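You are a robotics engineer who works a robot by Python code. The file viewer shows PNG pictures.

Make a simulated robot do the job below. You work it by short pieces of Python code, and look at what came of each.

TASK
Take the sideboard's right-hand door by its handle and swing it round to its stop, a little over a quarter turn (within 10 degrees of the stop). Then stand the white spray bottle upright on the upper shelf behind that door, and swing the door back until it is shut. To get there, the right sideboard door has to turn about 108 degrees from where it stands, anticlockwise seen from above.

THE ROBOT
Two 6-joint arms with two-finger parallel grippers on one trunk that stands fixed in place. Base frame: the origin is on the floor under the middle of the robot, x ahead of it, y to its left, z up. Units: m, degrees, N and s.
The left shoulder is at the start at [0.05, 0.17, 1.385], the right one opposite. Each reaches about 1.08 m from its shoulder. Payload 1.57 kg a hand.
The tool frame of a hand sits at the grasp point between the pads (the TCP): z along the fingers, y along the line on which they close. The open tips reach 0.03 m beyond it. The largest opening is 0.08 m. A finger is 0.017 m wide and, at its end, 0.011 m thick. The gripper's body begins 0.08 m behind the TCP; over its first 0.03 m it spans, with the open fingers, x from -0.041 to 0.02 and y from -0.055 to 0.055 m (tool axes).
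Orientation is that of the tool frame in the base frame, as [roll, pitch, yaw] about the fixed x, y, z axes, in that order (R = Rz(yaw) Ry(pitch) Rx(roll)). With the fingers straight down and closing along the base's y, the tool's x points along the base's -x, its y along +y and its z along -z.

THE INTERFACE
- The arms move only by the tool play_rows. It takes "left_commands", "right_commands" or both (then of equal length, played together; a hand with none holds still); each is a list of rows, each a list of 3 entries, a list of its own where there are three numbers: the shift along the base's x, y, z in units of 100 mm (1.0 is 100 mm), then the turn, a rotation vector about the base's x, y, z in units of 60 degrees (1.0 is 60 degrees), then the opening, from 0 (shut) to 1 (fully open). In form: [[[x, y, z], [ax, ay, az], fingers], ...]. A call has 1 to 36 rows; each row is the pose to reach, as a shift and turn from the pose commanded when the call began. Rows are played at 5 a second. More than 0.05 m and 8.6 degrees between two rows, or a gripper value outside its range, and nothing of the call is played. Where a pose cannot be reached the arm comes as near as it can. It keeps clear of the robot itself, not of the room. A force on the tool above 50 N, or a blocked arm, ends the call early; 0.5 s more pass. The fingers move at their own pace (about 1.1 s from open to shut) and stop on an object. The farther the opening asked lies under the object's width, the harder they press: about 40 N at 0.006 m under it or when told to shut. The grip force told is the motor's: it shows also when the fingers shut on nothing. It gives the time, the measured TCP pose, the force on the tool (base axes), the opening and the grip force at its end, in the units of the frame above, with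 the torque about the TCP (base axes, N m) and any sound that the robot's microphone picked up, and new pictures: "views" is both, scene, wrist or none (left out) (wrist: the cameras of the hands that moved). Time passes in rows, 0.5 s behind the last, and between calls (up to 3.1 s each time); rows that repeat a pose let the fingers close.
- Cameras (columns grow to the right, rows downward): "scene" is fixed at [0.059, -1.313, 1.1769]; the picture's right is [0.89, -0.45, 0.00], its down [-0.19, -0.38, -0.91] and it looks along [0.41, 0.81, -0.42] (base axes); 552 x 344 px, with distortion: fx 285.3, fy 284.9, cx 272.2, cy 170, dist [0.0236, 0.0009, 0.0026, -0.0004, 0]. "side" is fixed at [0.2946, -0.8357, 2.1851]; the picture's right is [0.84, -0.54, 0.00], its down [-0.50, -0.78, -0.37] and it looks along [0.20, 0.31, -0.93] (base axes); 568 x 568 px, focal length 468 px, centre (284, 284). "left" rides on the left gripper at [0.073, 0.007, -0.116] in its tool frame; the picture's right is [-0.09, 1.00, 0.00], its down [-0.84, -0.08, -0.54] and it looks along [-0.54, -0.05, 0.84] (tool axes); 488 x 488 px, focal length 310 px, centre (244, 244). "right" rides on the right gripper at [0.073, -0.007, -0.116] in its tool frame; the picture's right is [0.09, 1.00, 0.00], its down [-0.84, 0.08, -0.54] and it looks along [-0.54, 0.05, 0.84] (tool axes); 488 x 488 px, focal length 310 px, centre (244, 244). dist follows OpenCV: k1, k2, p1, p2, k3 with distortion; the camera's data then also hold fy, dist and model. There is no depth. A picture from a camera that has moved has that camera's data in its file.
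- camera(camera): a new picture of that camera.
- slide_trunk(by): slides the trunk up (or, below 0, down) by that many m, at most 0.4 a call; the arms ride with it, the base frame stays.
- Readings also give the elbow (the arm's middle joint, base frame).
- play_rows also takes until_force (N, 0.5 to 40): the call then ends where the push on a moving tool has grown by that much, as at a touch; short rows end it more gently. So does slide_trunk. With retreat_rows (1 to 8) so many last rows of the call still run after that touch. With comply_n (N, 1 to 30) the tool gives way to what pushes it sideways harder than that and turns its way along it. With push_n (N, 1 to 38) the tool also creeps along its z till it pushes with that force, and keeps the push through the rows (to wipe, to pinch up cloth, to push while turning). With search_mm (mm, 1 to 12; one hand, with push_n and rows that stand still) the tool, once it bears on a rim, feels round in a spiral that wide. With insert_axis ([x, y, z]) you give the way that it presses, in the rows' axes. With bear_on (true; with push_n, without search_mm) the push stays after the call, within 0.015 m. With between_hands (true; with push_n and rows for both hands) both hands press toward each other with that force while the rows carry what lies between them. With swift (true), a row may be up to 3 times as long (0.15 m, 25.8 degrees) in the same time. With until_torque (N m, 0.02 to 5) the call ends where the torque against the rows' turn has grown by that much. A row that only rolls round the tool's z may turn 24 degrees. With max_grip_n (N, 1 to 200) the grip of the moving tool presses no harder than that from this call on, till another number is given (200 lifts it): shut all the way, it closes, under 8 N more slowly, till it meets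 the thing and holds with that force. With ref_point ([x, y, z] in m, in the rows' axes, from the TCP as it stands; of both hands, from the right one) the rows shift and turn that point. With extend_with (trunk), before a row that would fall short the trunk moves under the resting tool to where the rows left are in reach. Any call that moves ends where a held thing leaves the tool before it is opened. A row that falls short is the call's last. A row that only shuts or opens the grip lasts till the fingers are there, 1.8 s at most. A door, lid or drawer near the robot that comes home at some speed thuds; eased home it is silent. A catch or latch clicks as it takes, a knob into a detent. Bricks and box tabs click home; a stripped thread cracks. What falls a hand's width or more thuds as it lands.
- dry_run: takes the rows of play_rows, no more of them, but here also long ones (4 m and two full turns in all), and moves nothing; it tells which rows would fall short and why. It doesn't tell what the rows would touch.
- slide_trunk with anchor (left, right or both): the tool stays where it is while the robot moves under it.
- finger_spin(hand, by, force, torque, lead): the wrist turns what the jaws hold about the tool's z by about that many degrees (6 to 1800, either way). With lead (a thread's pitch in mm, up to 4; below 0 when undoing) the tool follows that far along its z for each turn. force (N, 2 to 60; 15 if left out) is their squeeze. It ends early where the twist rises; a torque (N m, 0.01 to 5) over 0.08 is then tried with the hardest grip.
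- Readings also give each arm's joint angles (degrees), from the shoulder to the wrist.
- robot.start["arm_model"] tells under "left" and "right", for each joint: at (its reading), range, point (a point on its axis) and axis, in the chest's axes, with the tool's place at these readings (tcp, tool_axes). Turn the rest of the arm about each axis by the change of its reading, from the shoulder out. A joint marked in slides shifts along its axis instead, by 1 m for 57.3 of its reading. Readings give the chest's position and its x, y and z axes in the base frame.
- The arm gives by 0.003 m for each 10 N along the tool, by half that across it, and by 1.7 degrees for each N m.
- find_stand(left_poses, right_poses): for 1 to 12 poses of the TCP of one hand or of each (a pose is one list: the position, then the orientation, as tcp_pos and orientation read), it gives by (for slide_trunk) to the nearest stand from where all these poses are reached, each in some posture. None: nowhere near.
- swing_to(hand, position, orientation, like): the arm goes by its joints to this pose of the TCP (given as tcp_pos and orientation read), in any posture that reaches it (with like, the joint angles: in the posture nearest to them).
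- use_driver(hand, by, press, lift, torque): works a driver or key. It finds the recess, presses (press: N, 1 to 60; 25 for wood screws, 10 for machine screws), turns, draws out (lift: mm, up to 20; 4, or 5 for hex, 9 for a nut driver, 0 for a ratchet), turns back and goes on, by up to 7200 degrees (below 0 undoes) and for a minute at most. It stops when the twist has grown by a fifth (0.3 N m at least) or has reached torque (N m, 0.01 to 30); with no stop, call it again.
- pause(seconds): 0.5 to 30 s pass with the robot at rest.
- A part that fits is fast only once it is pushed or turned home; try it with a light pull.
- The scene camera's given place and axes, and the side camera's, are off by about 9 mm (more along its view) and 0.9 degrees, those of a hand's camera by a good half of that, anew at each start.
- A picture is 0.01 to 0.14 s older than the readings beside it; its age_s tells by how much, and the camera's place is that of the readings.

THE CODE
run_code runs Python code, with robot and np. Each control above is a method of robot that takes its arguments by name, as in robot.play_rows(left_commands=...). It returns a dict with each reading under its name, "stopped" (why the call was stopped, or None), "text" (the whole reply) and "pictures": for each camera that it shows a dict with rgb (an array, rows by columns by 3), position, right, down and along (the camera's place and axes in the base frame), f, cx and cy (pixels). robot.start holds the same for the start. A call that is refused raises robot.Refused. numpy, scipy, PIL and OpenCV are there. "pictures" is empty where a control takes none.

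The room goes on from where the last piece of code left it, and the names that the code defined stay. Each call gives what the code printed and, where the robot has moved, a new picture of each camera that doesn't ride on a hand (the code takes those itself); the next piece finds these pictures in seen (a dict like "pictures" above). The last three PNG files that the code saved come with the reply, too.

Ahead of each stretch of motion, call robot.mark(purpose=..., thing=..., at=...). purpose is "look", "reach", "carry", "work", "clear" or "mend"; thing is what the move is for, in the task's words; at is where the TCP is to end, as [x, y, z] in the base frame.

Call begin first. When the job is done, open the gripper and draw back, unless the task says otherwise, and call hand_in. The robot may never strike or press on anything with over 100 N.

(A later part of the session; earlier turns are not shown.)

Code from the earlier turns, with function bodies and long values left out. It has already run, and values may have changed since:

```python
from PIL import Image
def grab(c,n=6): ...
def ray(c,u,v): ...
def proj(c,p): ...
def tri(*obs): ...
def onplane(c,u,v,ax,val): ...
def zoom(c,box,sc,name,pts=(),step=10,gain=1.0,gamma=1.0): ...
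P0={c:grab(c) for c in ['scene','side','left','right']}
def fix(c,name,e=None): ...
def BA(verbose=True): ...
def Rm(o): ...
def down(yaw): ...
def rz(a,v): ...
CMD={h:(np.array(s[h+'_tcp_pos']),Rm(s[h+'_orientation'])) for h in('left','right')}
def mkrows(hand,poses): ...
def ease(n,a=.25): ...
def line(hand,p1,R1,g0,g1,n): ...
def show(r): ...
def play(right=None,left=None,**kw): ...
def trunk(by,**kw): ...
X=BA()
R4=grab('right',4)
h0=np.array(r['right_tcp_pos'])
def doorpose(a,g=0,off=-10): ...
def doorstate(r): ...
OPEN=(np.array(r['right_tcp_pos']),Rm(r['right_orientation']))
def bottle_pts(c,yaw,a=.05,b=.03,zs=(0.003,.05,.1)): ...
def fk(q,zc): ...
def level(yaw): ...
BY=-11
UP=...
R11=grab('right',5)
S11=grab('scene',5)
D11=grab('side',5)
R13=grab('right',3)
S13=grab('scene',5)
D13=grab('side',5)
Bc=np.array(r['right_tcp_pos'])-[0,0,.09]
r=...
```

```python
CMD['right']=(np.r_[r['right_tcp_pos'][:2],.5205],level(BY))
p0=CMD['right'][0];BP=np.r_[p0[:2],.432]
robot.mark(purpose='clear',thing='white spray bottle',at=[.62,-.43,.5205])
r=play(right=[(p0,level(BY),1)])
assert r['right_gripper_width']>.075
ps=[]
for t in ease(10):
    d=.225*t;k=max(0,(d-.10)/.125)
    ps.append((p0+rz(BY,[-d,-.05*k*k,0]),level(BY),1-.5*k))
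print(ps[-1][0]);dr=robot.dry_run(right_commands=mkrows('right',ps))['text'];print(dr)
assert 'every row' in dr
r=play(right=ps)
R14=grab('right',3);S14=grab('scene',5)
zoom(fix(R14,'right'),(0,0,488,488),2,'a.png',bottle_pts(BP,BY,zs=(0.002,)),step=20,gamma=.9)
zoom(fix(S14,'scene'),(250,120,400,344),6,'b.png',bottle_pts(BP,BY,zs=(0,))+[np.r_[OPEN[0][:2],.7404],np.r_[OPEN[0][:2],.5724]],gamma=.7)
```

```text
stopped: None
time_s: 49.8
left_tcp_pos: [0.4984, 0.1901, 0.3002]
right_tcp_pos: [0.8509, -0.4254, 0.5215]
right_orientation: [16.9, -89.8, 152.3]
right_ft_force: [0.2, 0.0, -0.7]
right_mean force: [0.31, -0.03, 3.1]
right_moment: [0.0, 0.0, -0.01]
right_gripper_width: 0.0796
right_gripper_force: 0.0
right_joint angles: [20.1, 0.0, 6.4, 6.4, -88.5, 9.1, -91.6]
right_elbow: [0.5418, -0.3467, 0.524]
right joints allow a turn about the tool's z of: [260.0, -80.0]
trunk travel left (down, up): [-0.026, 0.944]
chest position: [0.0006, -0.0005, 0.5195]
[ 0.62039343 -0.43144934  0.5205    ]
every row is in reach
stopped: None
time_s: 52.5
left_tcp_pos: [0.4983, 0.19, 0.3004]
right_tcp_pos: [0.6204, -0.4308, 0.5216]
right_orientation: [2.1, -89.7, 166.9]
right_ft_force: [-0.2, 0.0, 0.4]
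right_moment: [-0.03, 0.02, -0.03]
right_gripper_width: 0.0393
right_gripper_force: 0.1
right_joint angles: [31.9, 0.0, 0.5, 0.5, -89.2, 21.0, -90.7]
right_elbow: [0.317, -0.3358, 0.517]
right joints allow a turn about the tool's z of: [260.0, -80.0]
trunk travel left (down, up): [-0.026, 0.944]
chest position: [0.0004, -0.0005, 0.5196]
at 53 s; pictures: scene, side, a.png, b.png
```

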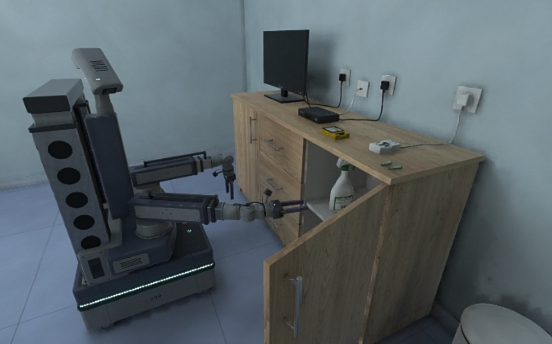

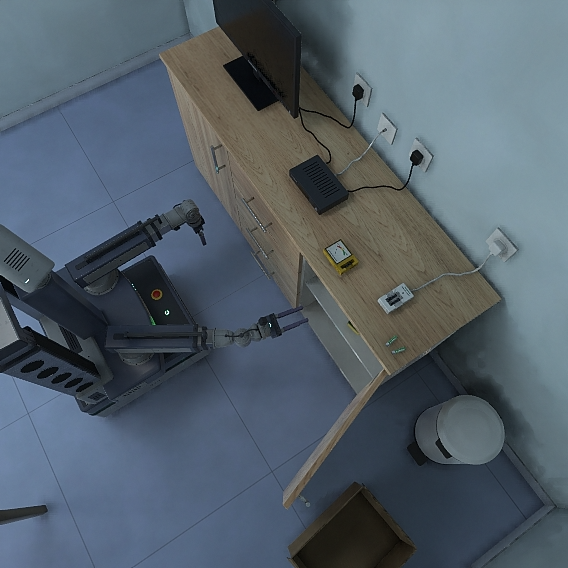

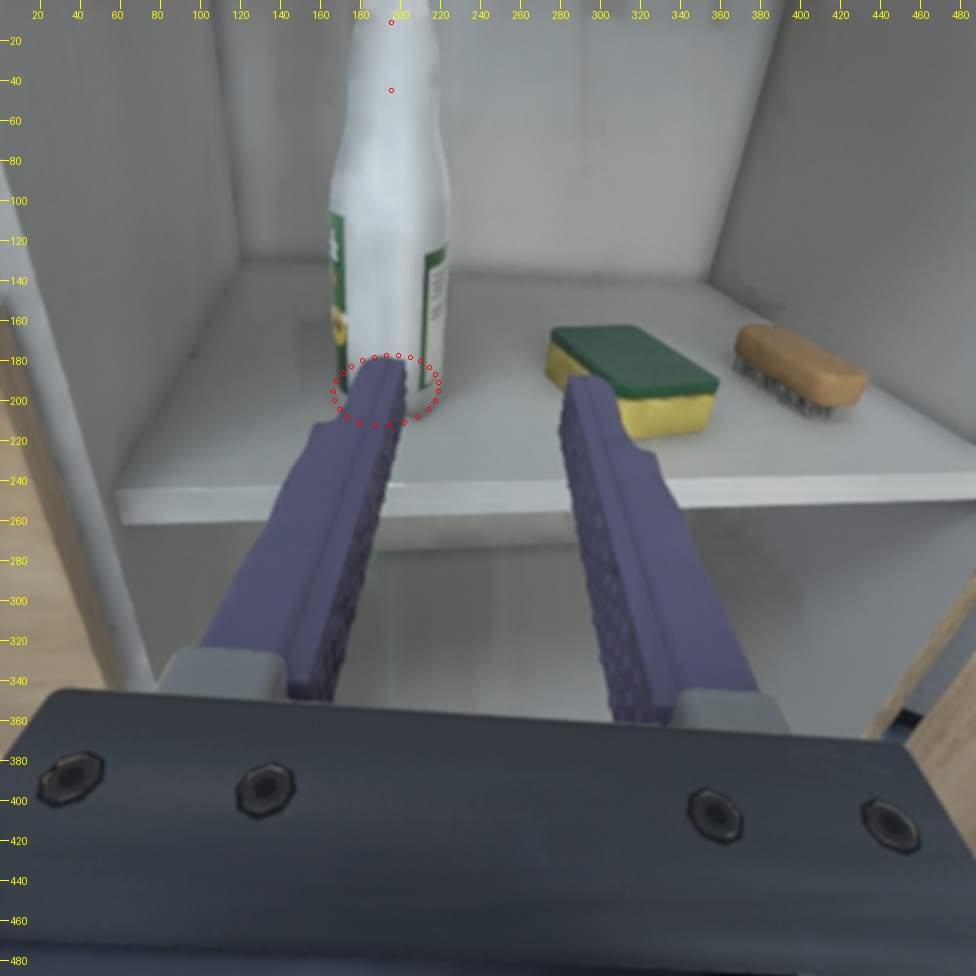

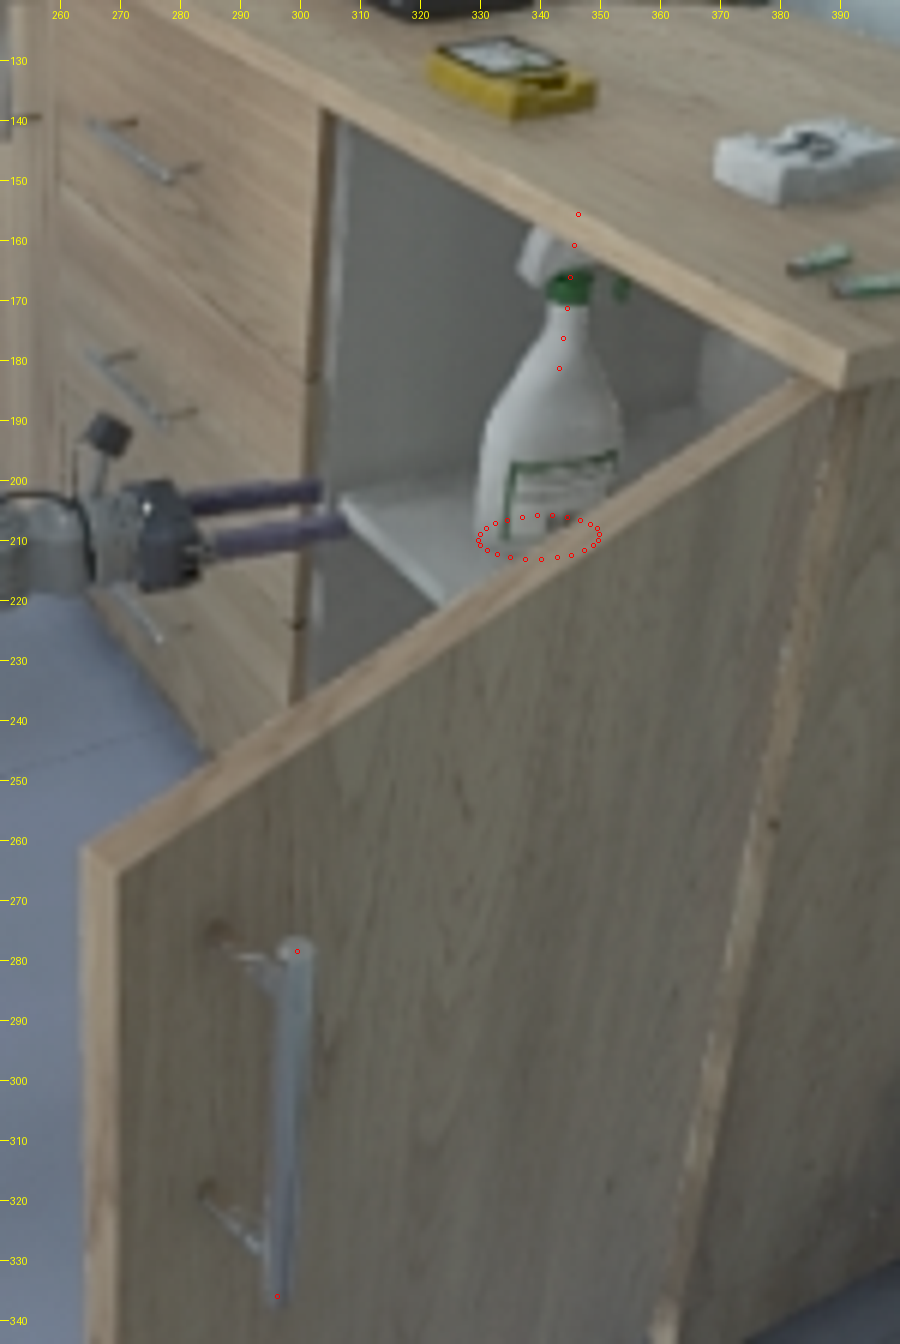

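```python
robot.mark(purpose='reach',thing="handle of the sideboard's right-hand door",at=[.2977,-.9637,.732])
r=trunk(.4);assert not r['stopped']
r=trunk(.128);assert not r['stopped']
zc=r['chest position'][2]
tgt=np.array([.2977,-.9637,zc-.22])
r=robot.swing_to(hand='right',position=tgt.tolist(),orientation=[180,0,-82.2],like=[float(x) for x in UP[2]]);show(r)
CMD['right']=(tgt,down(97.8))
R15=grab('right',3)
zoom(fix(R15,'right'),(0,0,488,488),2,'a.png',[np.r_[r['right_tcp_pos'][:2],.7404]],step=20)
```

```text
stopped: None
time_s: 57.6
left_tcp_pos: [0.4994, 0.1892, 0.7004]
right_tcp_pos: [0.6214, -0.4327, 0.9205]
right_orientation: [3.2, -89.8, 166.0]
right_ft_force: [0.1, 0.3, -1.0]
right_moment: [-0.01, -0.02, -0.01]
right_gripper_width: 0.0393
right_gripper_force: 0.1
right_joint angles: [31.8, 0.0, 0.5, 0.5, -89.5, 20.9, -90.5]
right_elbow: [0.3181, -0.3372, 0.9202]
trunk travel left (down, up): [-0.426, 0.544]
chest position: [0.0001, 0.0003, 0.9203]
stopped: None
time_s: 59.6
left_tcp_pos: [0.4996, 0.188, 0.829]
right_tcp_pos: [0.6211, -0.4317, 1.0491]
right_orientation: [4.6, -89.8, 164.7]
right_ft_force: [-0.8, 0.0, 0.0]
right_moment: [-0.01, -0.03, 0.0]
right_gripper_width: 0.0393
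right_gripper_force: 0.0
right_joint angles: [31.8, 0.0, 0.5, 0.5, -89.3, 20.9, -90.7]
right_elbow: [0.3213, -0.3341, 1.0515]
trunk travel left (down, up): [-0.554, 0.416]
chest position: [-0.0007, -0.0009, 1.049]
stopped: None
time_s: 63.5
left_tcp_pos: [0.4992, 0.1883, 0.828]
right_tcp_pos: [0.2993, -0.9637, 0.8271]
right_orientation: [180.0, 0.0, -82.1]
right_ft_force: [-0.5, -0.2, -0.8]
right_moment: [-0.01, 0.0, -0.02]
right_gripper_width: 0.0393
right_gripper_force: 0.1
right_joint angles: [72.6, 0.0, 12.3, 12.3, 0.0, -89.9, -170.4]
right_elbow: [0.2677, -0.8691, 1.05]
trunk travel left (down, up): [-0.554, 0.416]
chest position: [0.0002, -0.0006, 1.0483]
at 64 s; pictures: scene, side, a.png
```

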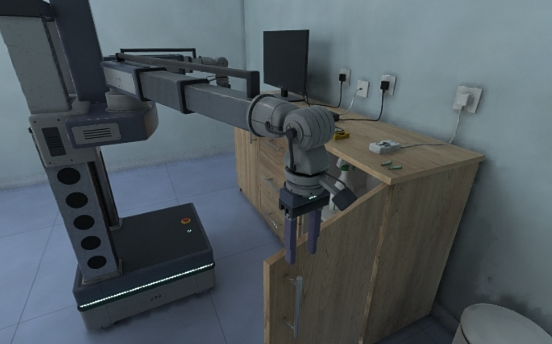

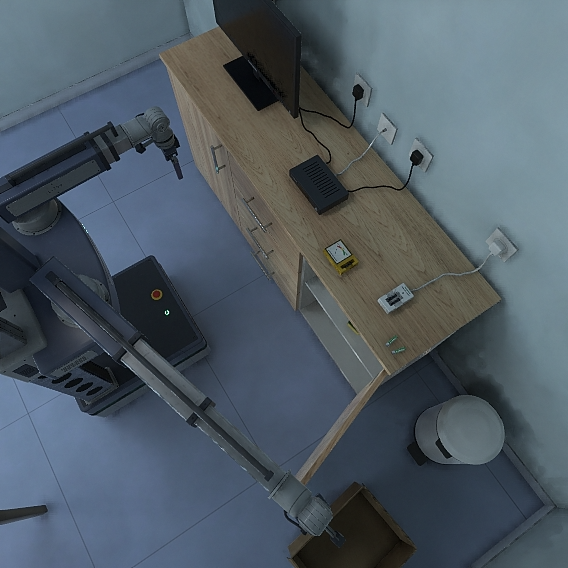

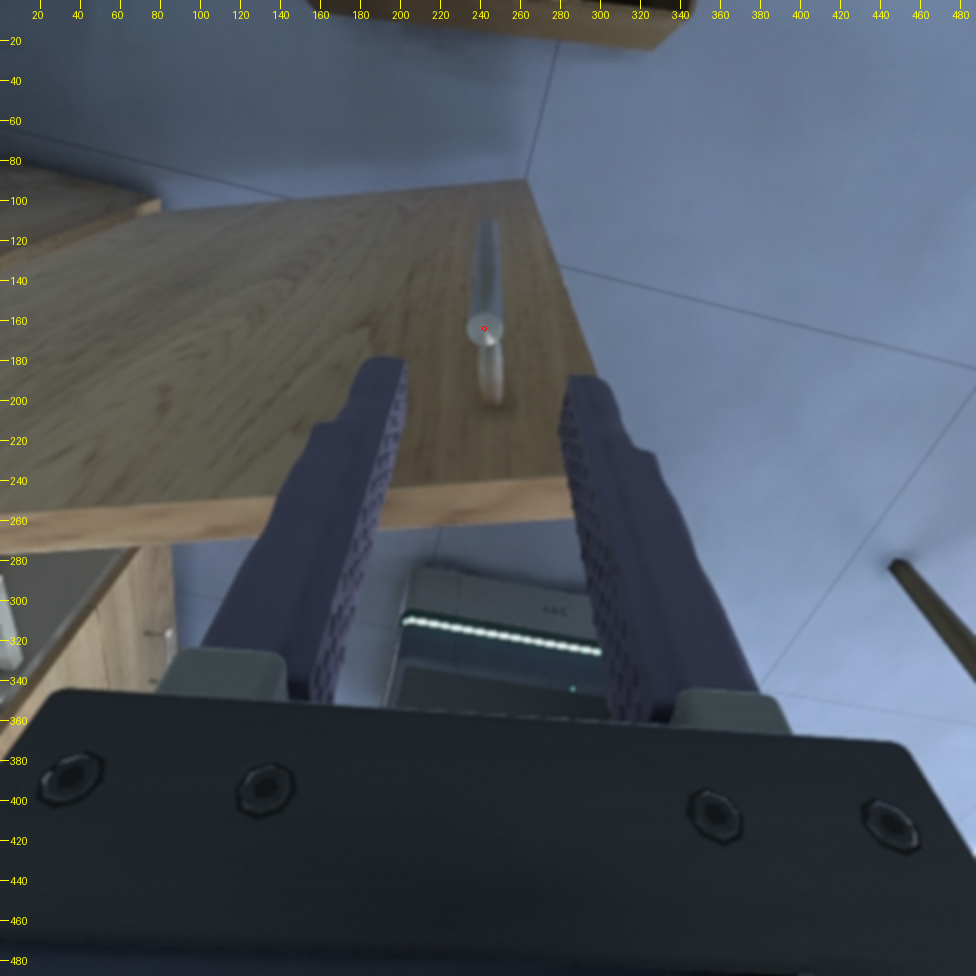

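```python
r=trunk(-.095);assert not r['stopped'] and np.linalg.norm(r['right_ft_force'])<4
r=play(right=[(CMD['right'][0],CMD['right'][1],0)]);a0,_=doorstate(r)
R16=grab('right',3)
zoom(fix(R16,'right'),(0,0,488,488),2,'a.png',[np.r_[r['right_tcp_pos'][:2],.7404]],step=20)
print(CMD['right'][0],doorpose(108.1)[0])
```

```text
stopped: None
time_s: 65.2
left_tcp_pos: [0.4991, 0.1894, 0.7351]
right_tcp_pos: [0.2972, -0.9647, 0.7325]
right_orientation: [180.0, 0.0, -82.1]
right_ft_force: [0.5, 0.6, -0.3]
right_moment: [-0.01, 0.01, -0.02]
right_gripper_width: 0.0393
right_gripper_force: 0.1
right_joint angles: [72.6, 0.0, 12.3, 12.3, 0.0, -89.9, -170.4]
right_elbow: [0.2675, -0.8668, 0.9529]
trunk travel left (down, up): [-0.459, 0.511]
chest position: [0.0009, -0.0009, 0.9541]
stopped: None
time_s: 66.2
left_tcp_pos: [0.4991, 0.1894, 0.7351]
right_tcp_pos: [0.2975, -0.9646, 0.7324]
right_orientation: [180.0, 0.1, -82.2]
right_ft_force: [0.5, 0.6, -0.2]
right_mean force: [0.14, 0.04, 0.13]
right_moment: [-0.07, 0.04, 0.12]
right_gripper_width: 0.0119
right_gripper_force: 39.7
right_joint angles: [72.6, 0.0, 12.3, 12.3, 0.0, -90.0, -170.5]
right_elbow: [0.2676, -0.8692, 0.9544]
right joints allow a turn about the tool's z of: [340.0, 0.0]
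trunk travel left (down, up): [-0.459, 0.511]
chest position: [0.0009, -0.0009, 0.954]
angle 108.2 radius 0.4481 Frad -0.7 Ftan -0.4
[ 0.2977 -0.9637  0.7325] [ 0.29819746 -0.96323447  0.7321    ]
at 66 s; pictures: scene, side, a.png
```

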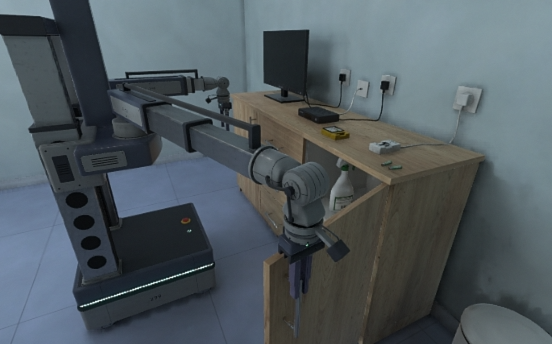

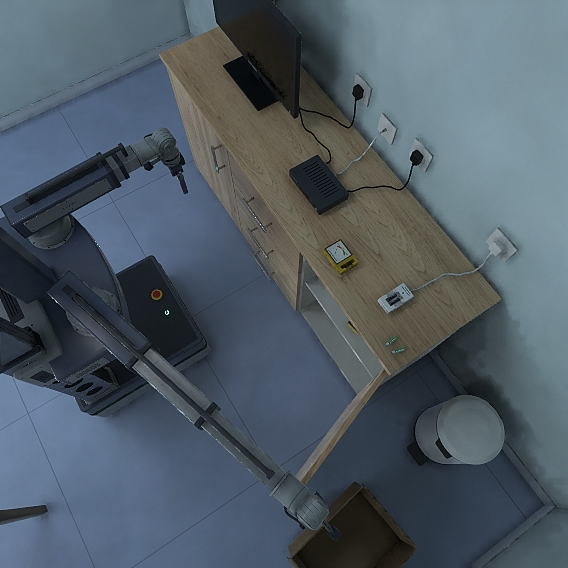

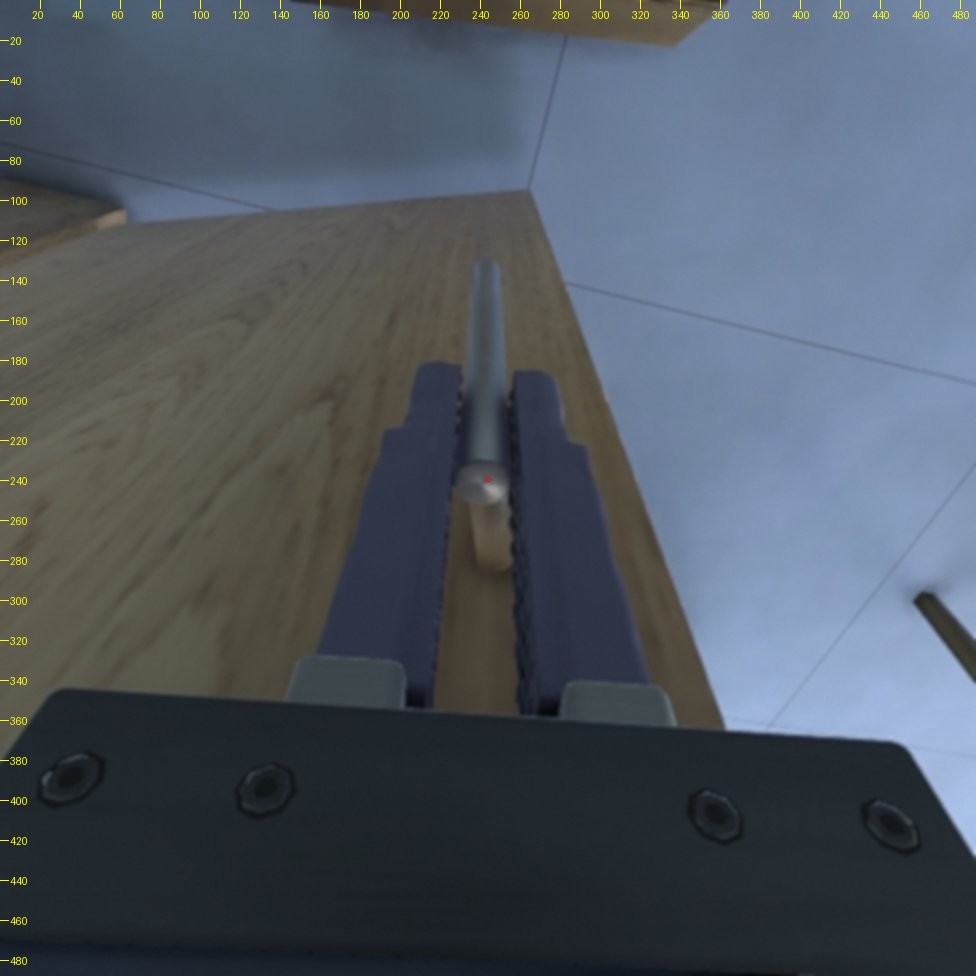

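```python
h0[2]=CMD['right'][0][2]
robot.mark(purpose='work',thing="the sideboard's right-hand door",at=h0.round(3).tolist())
r=play(right=[doorpose(108.1+(2.5-108.1)*t,0,-10.3) for t in ease(30,.2)]);a,Fr=doorstate(r)
assert not r['stopped'] and np.linalg.norm(r['right_ft_force'])<25
r=play(right=[doorpose(a,0,-10.3) for a in (2,1.5,1,.6,.3,0,-.2,-.4)],until_force=12);doorstate(r)
R17=grab('right',3)
Image.fromarray(np.hstack([R4['rgb'],R17['rgb']])).resize((1952,976),Image.BICUBIC).save('a.png')
```

```text
stopped: None
time_s: 72.6
left_tcp_pos: [0.4993, 0.1894, 0.7329]
right_tcp_pos: [0.6592, -0.3438, 0.733]
right_orientation: [-180.0, -0.2, 172.0]
right_ft_force: [9.8, 2.0, -0.2]
right_moment: [-0.07, 0.07, -0.1]
right_gripper_width: 0.0119
right_gripper_force: 40.3
right_joint angles: [16.0, 0.0, 6.7, 6.7, 0.0, -90.2, -7.9]
right_elbow: [0.5634, -0.3181, 0.9565]
right joints allow a turn about the tool's z of: [180.0, -160.0]
trunk travel left (down, up): [-0.459, 0.511]
chest position: [0.0015, 0.0004, 0.9538]
angle 1.7 radius 0.4486 Frad 0.9 Ftan -10.0
stopped: stopped in row 8 (right hand): the force on the tool changed by as much as was asked; the commanded pose now lies on the row's line, as far along as the tool got
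time_s: 74.6
left_tcp_pos: [0.4991, 0.1893, 0.7331]
right_tcp_pos: [0.6701, -0.3426, 0.7315]
right_orientation: [180.0, -0.3, 169.9]
right_ft_force: [-3.2, 0.3, -4.0]
right_moment: [-0.02, -0.07, 0.25]
right_gripper_width: 0.0119
right_gripper_force: 39.9
right_joint angles: [15.5, 0.0, 7.0, 7.0, 0.0, -90.3, -5.6]
right_elbow: [0.5747, -0.3159, 0.9523]
right joints allow a turn about the tool's z of: [170.0, -160.0]
trunk travel left (down, up): [-0.459, 0.511]
chest position: [0.0011, 0.0, 0.9537]
heard: click
stopped in row 8 (right hand): the force on the tool changed by as much as was asked; the commanded pose now lies on the row's line, as far along as the tool got
angle 0.3 radius 0.4487 Frad 0.6 Ftan 3.2
at 75 s; pictures: scene, side, a.png
```

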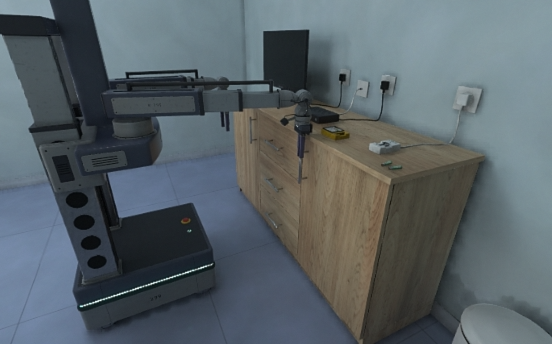

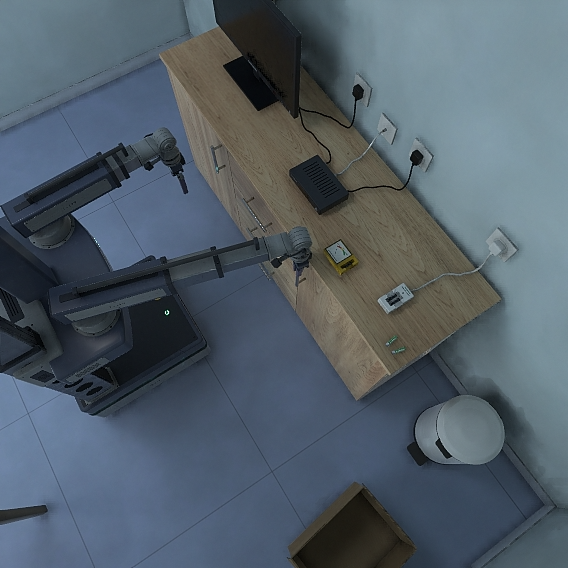

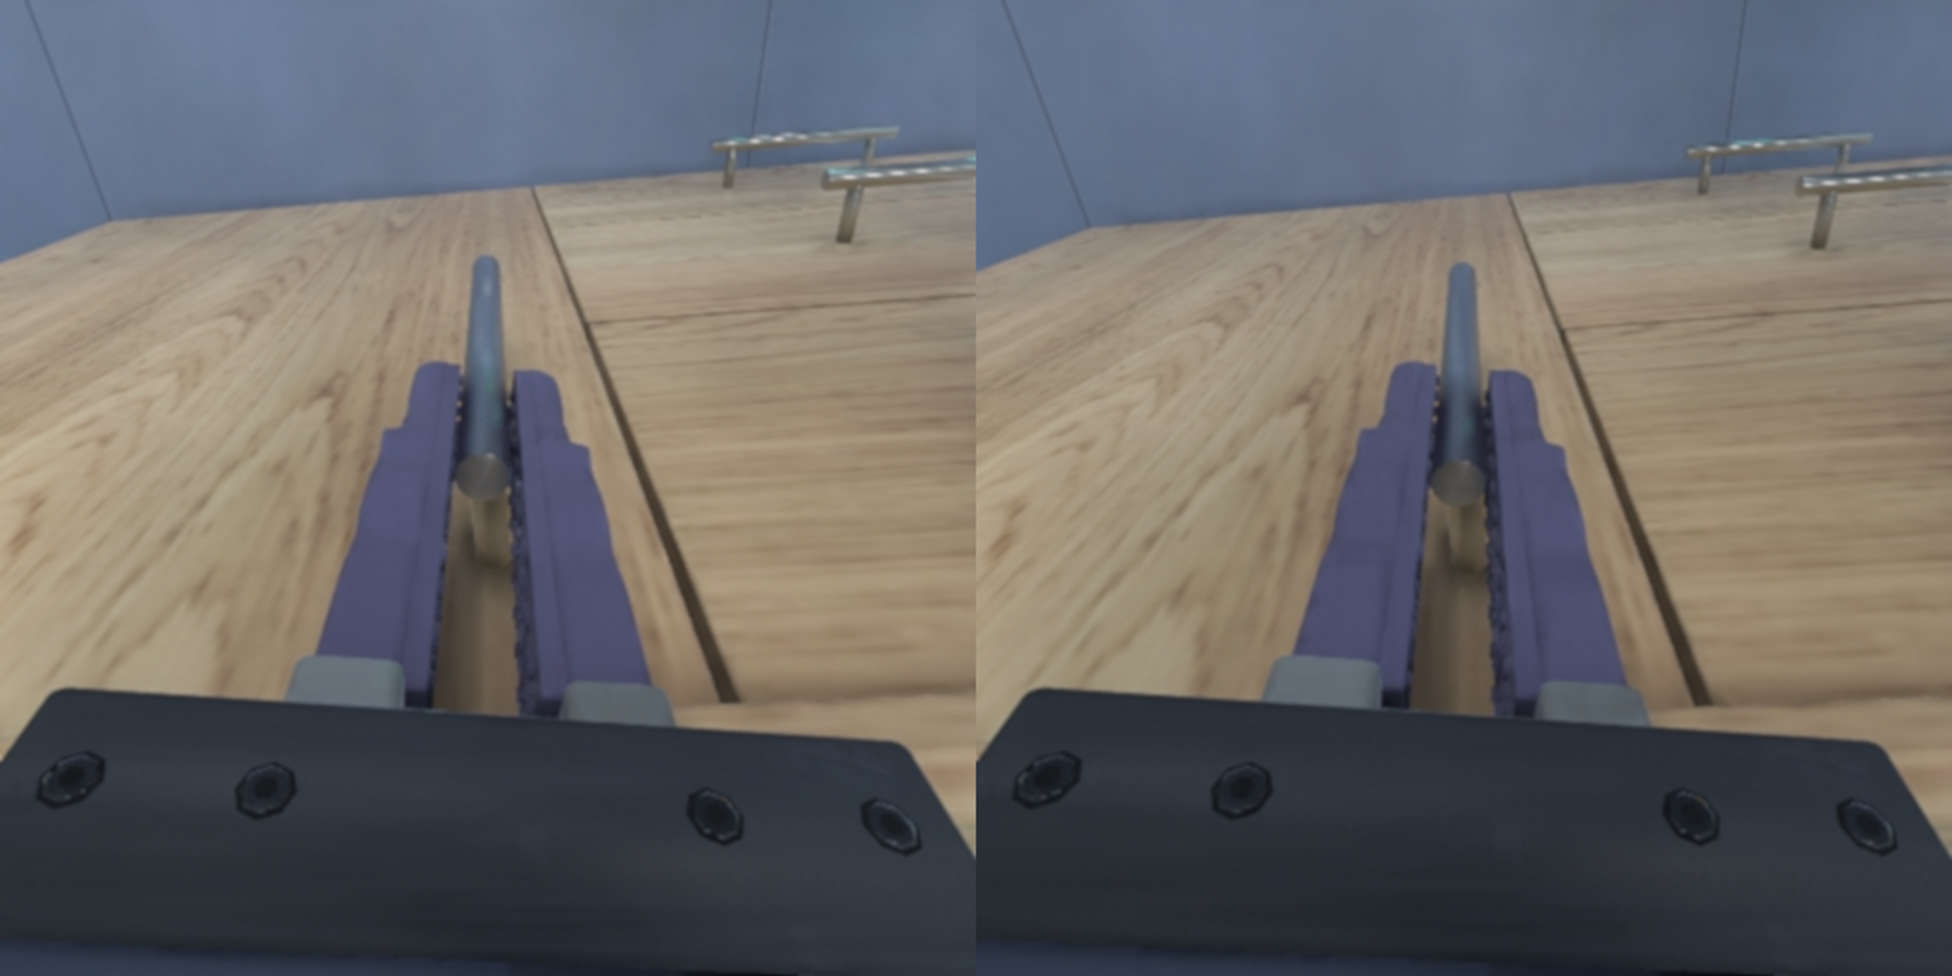

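```python
p0,Rr=CMD['right'];pe=p0+rz(-10,[-.14,0,0])
robot.mark(purpose='clear',thing="handle of the sideboard's right-hand door",at=pe.round(3).tolist())
r=play(right=[(p0,Rr,.5)])
assert r['right_gripper_width']>.03
r=play(right=line('right',pe,Rr,.5,1,6))
S18=grab('scene');D18=grab('side');R18=grab('right',3)
Image.fromarray(np.hstack([np.array(zoom(c,(220,20,500,344),3,None,step=40,gain=1.3)) for c in(P0['scene'],S18)])).save('a.png')
Image.fromarray(np.hstack([np.array(zoom(c,(150,0,568,568),2,None,step=40,gain=1.3)) for c in(P0['side'],D18)])).save('b.png')
zoom(fix(R18,'right'),(0,0,488,488),2,'c.png',[X['ht'],X['hb'],X['hpu'],X['hpl']],step=20)
```

```text
stopped: None
time_s: 76.6
left_tcp_pos: [0.4996, 0.1908, 0.7337]
right_tcp_pos: [0.6701, -0.3433, 0.7335]
right_orientation: [-179.9, 0.2, 169.5]
right_ft_force: [-0.4, 0.2, -0.3]
right_mean force: [0.15, -0.45, -2.21]
right_moment: [-0.01, 0.02, -0.03]
right_gripper_width: 0.0395
right_gripper_force: 0.1
right_joint angles: [15.6, 0.0, 6.9, 6.9, -0.1, -89.9, -5.1]
right_elbow: [0.5697, -0.3131, 0.9561]
right joints allow a turn about the tool's z of: [170.0, -160.0]
trunk travel left (down, up): [-0.459, 0.511]
chest position: [0.0001, -0.0007, 0.9528]
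stopped: None
time_s: 78.2
left_tcp_pos: [0.4994, 0.1908, 0.7338]
right_tcp_pos: [0.5305, -0.3196, 0.7326]
right_orientation: [179.9, -0.1, 169.6]
right_ft_force: [0.0, 0.4, -0.5]
right_moment: [-0.01, 0.0, 0.0]
right_gripper_width: 0.0795
right_gripper_force: 0.1
right_joint angles: [17.3, 0.0, 3.0, 3.0, 0.1, -90.1, -6.8]
right_elbow: [0.4358, -0.2905, 0.9535]
right joints allow a turn about the tool's z of: [170.0, -160.0]
trunk travel left (down, up): [-0.459, 0.511]
chest position: [-0.0001, -0.0007, 0.9528]
at 78 s; pictures: scene, side, a.png, b.png, c.png
```

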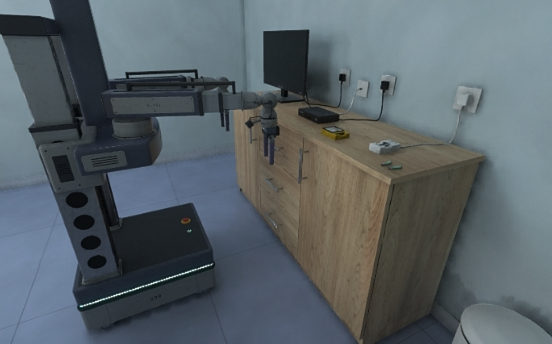

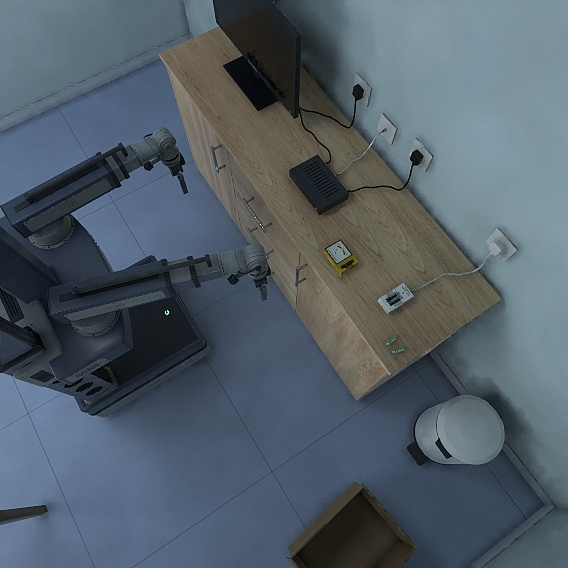

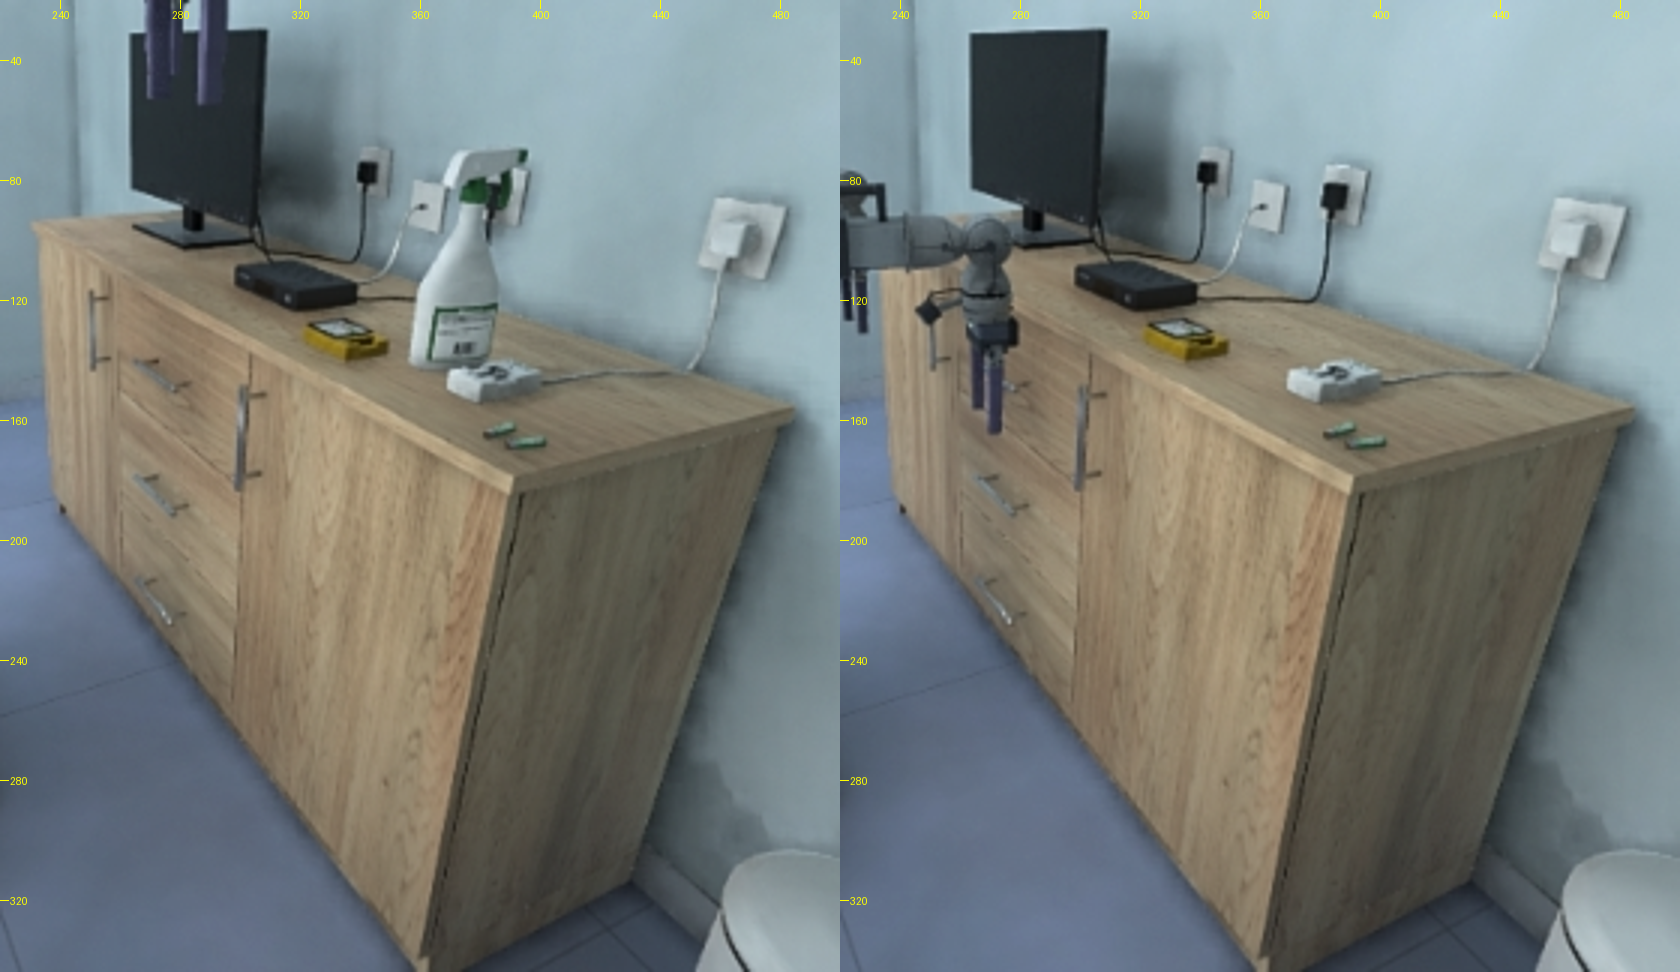

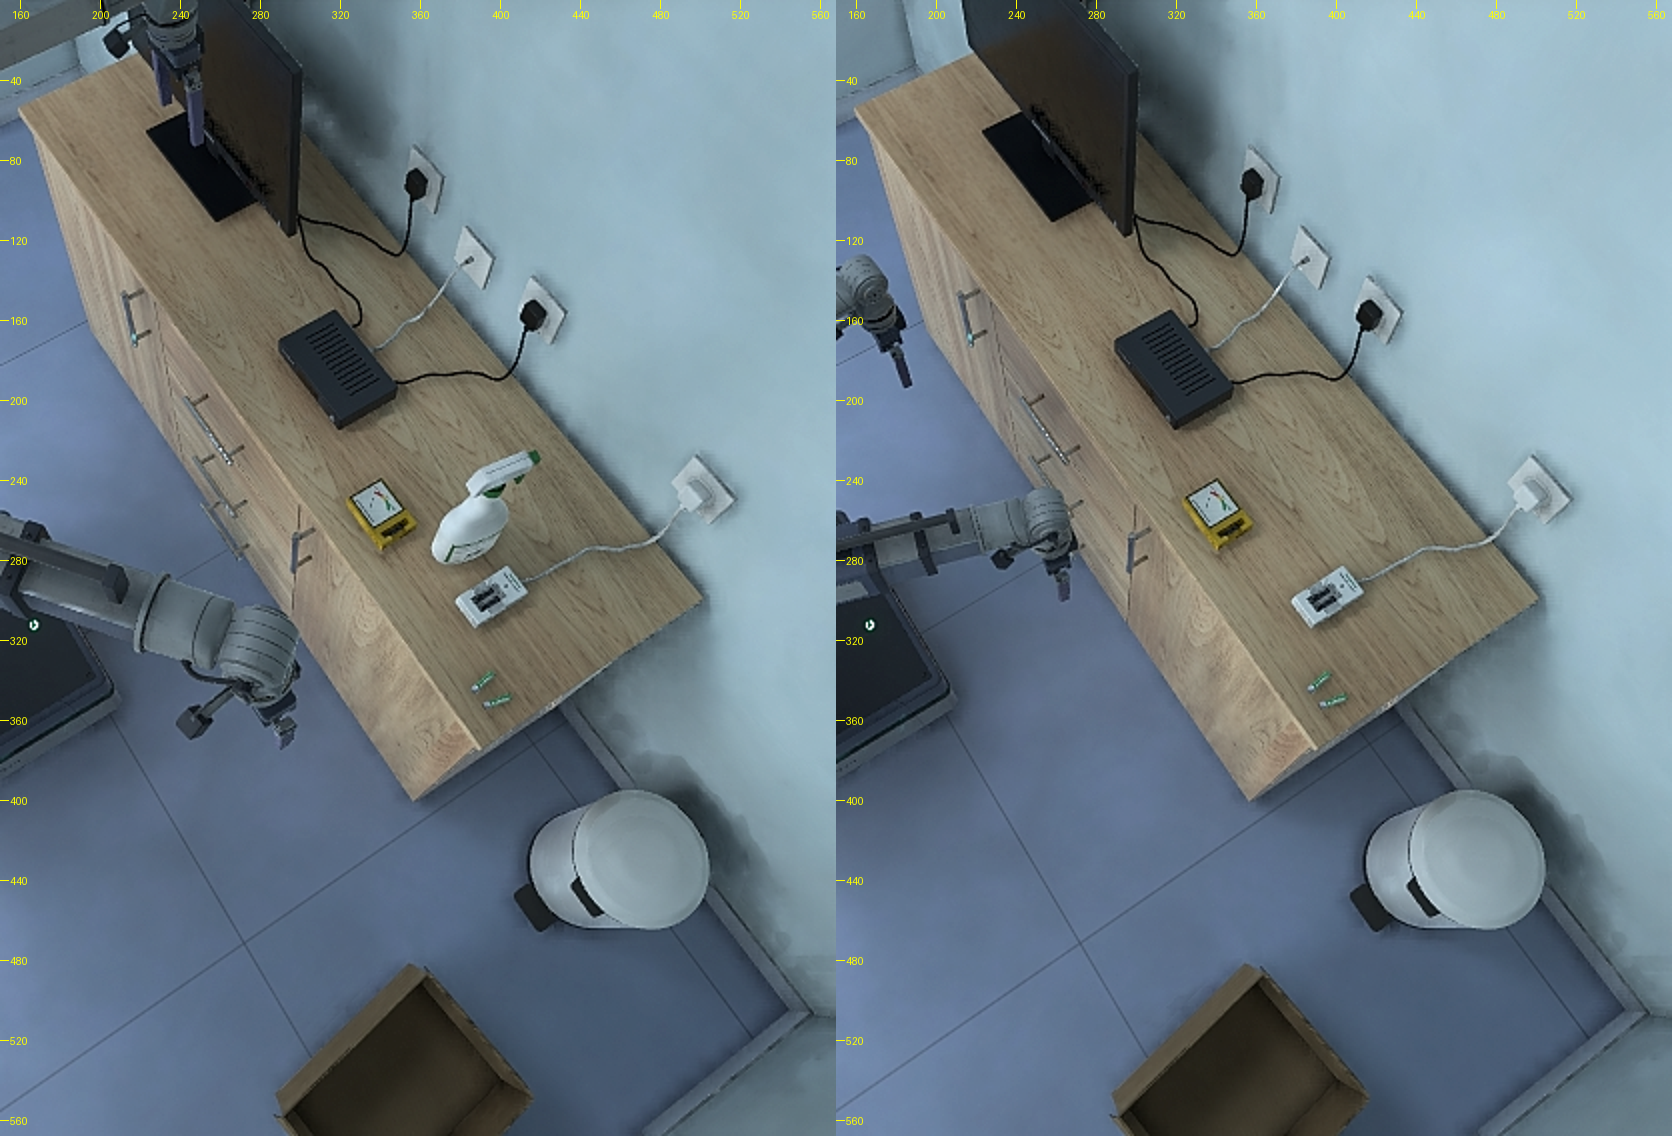

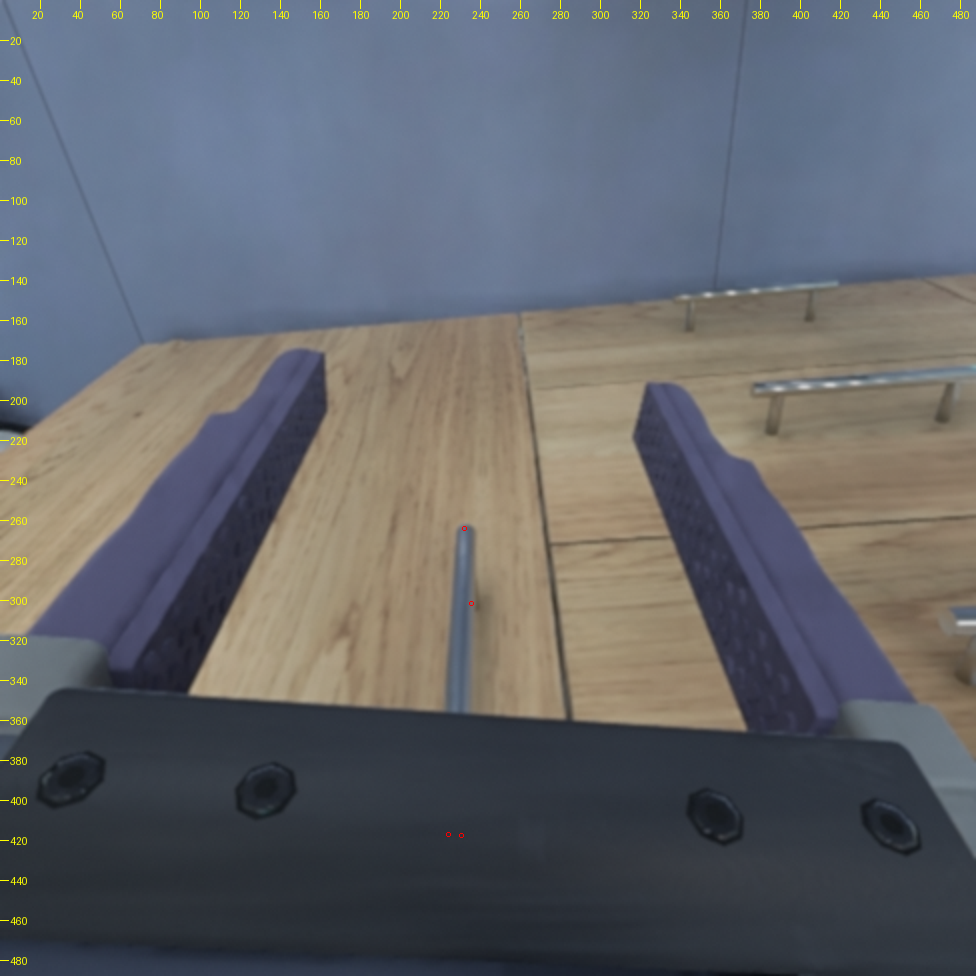

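Request:
hand_in()

```text
Handed in.
```

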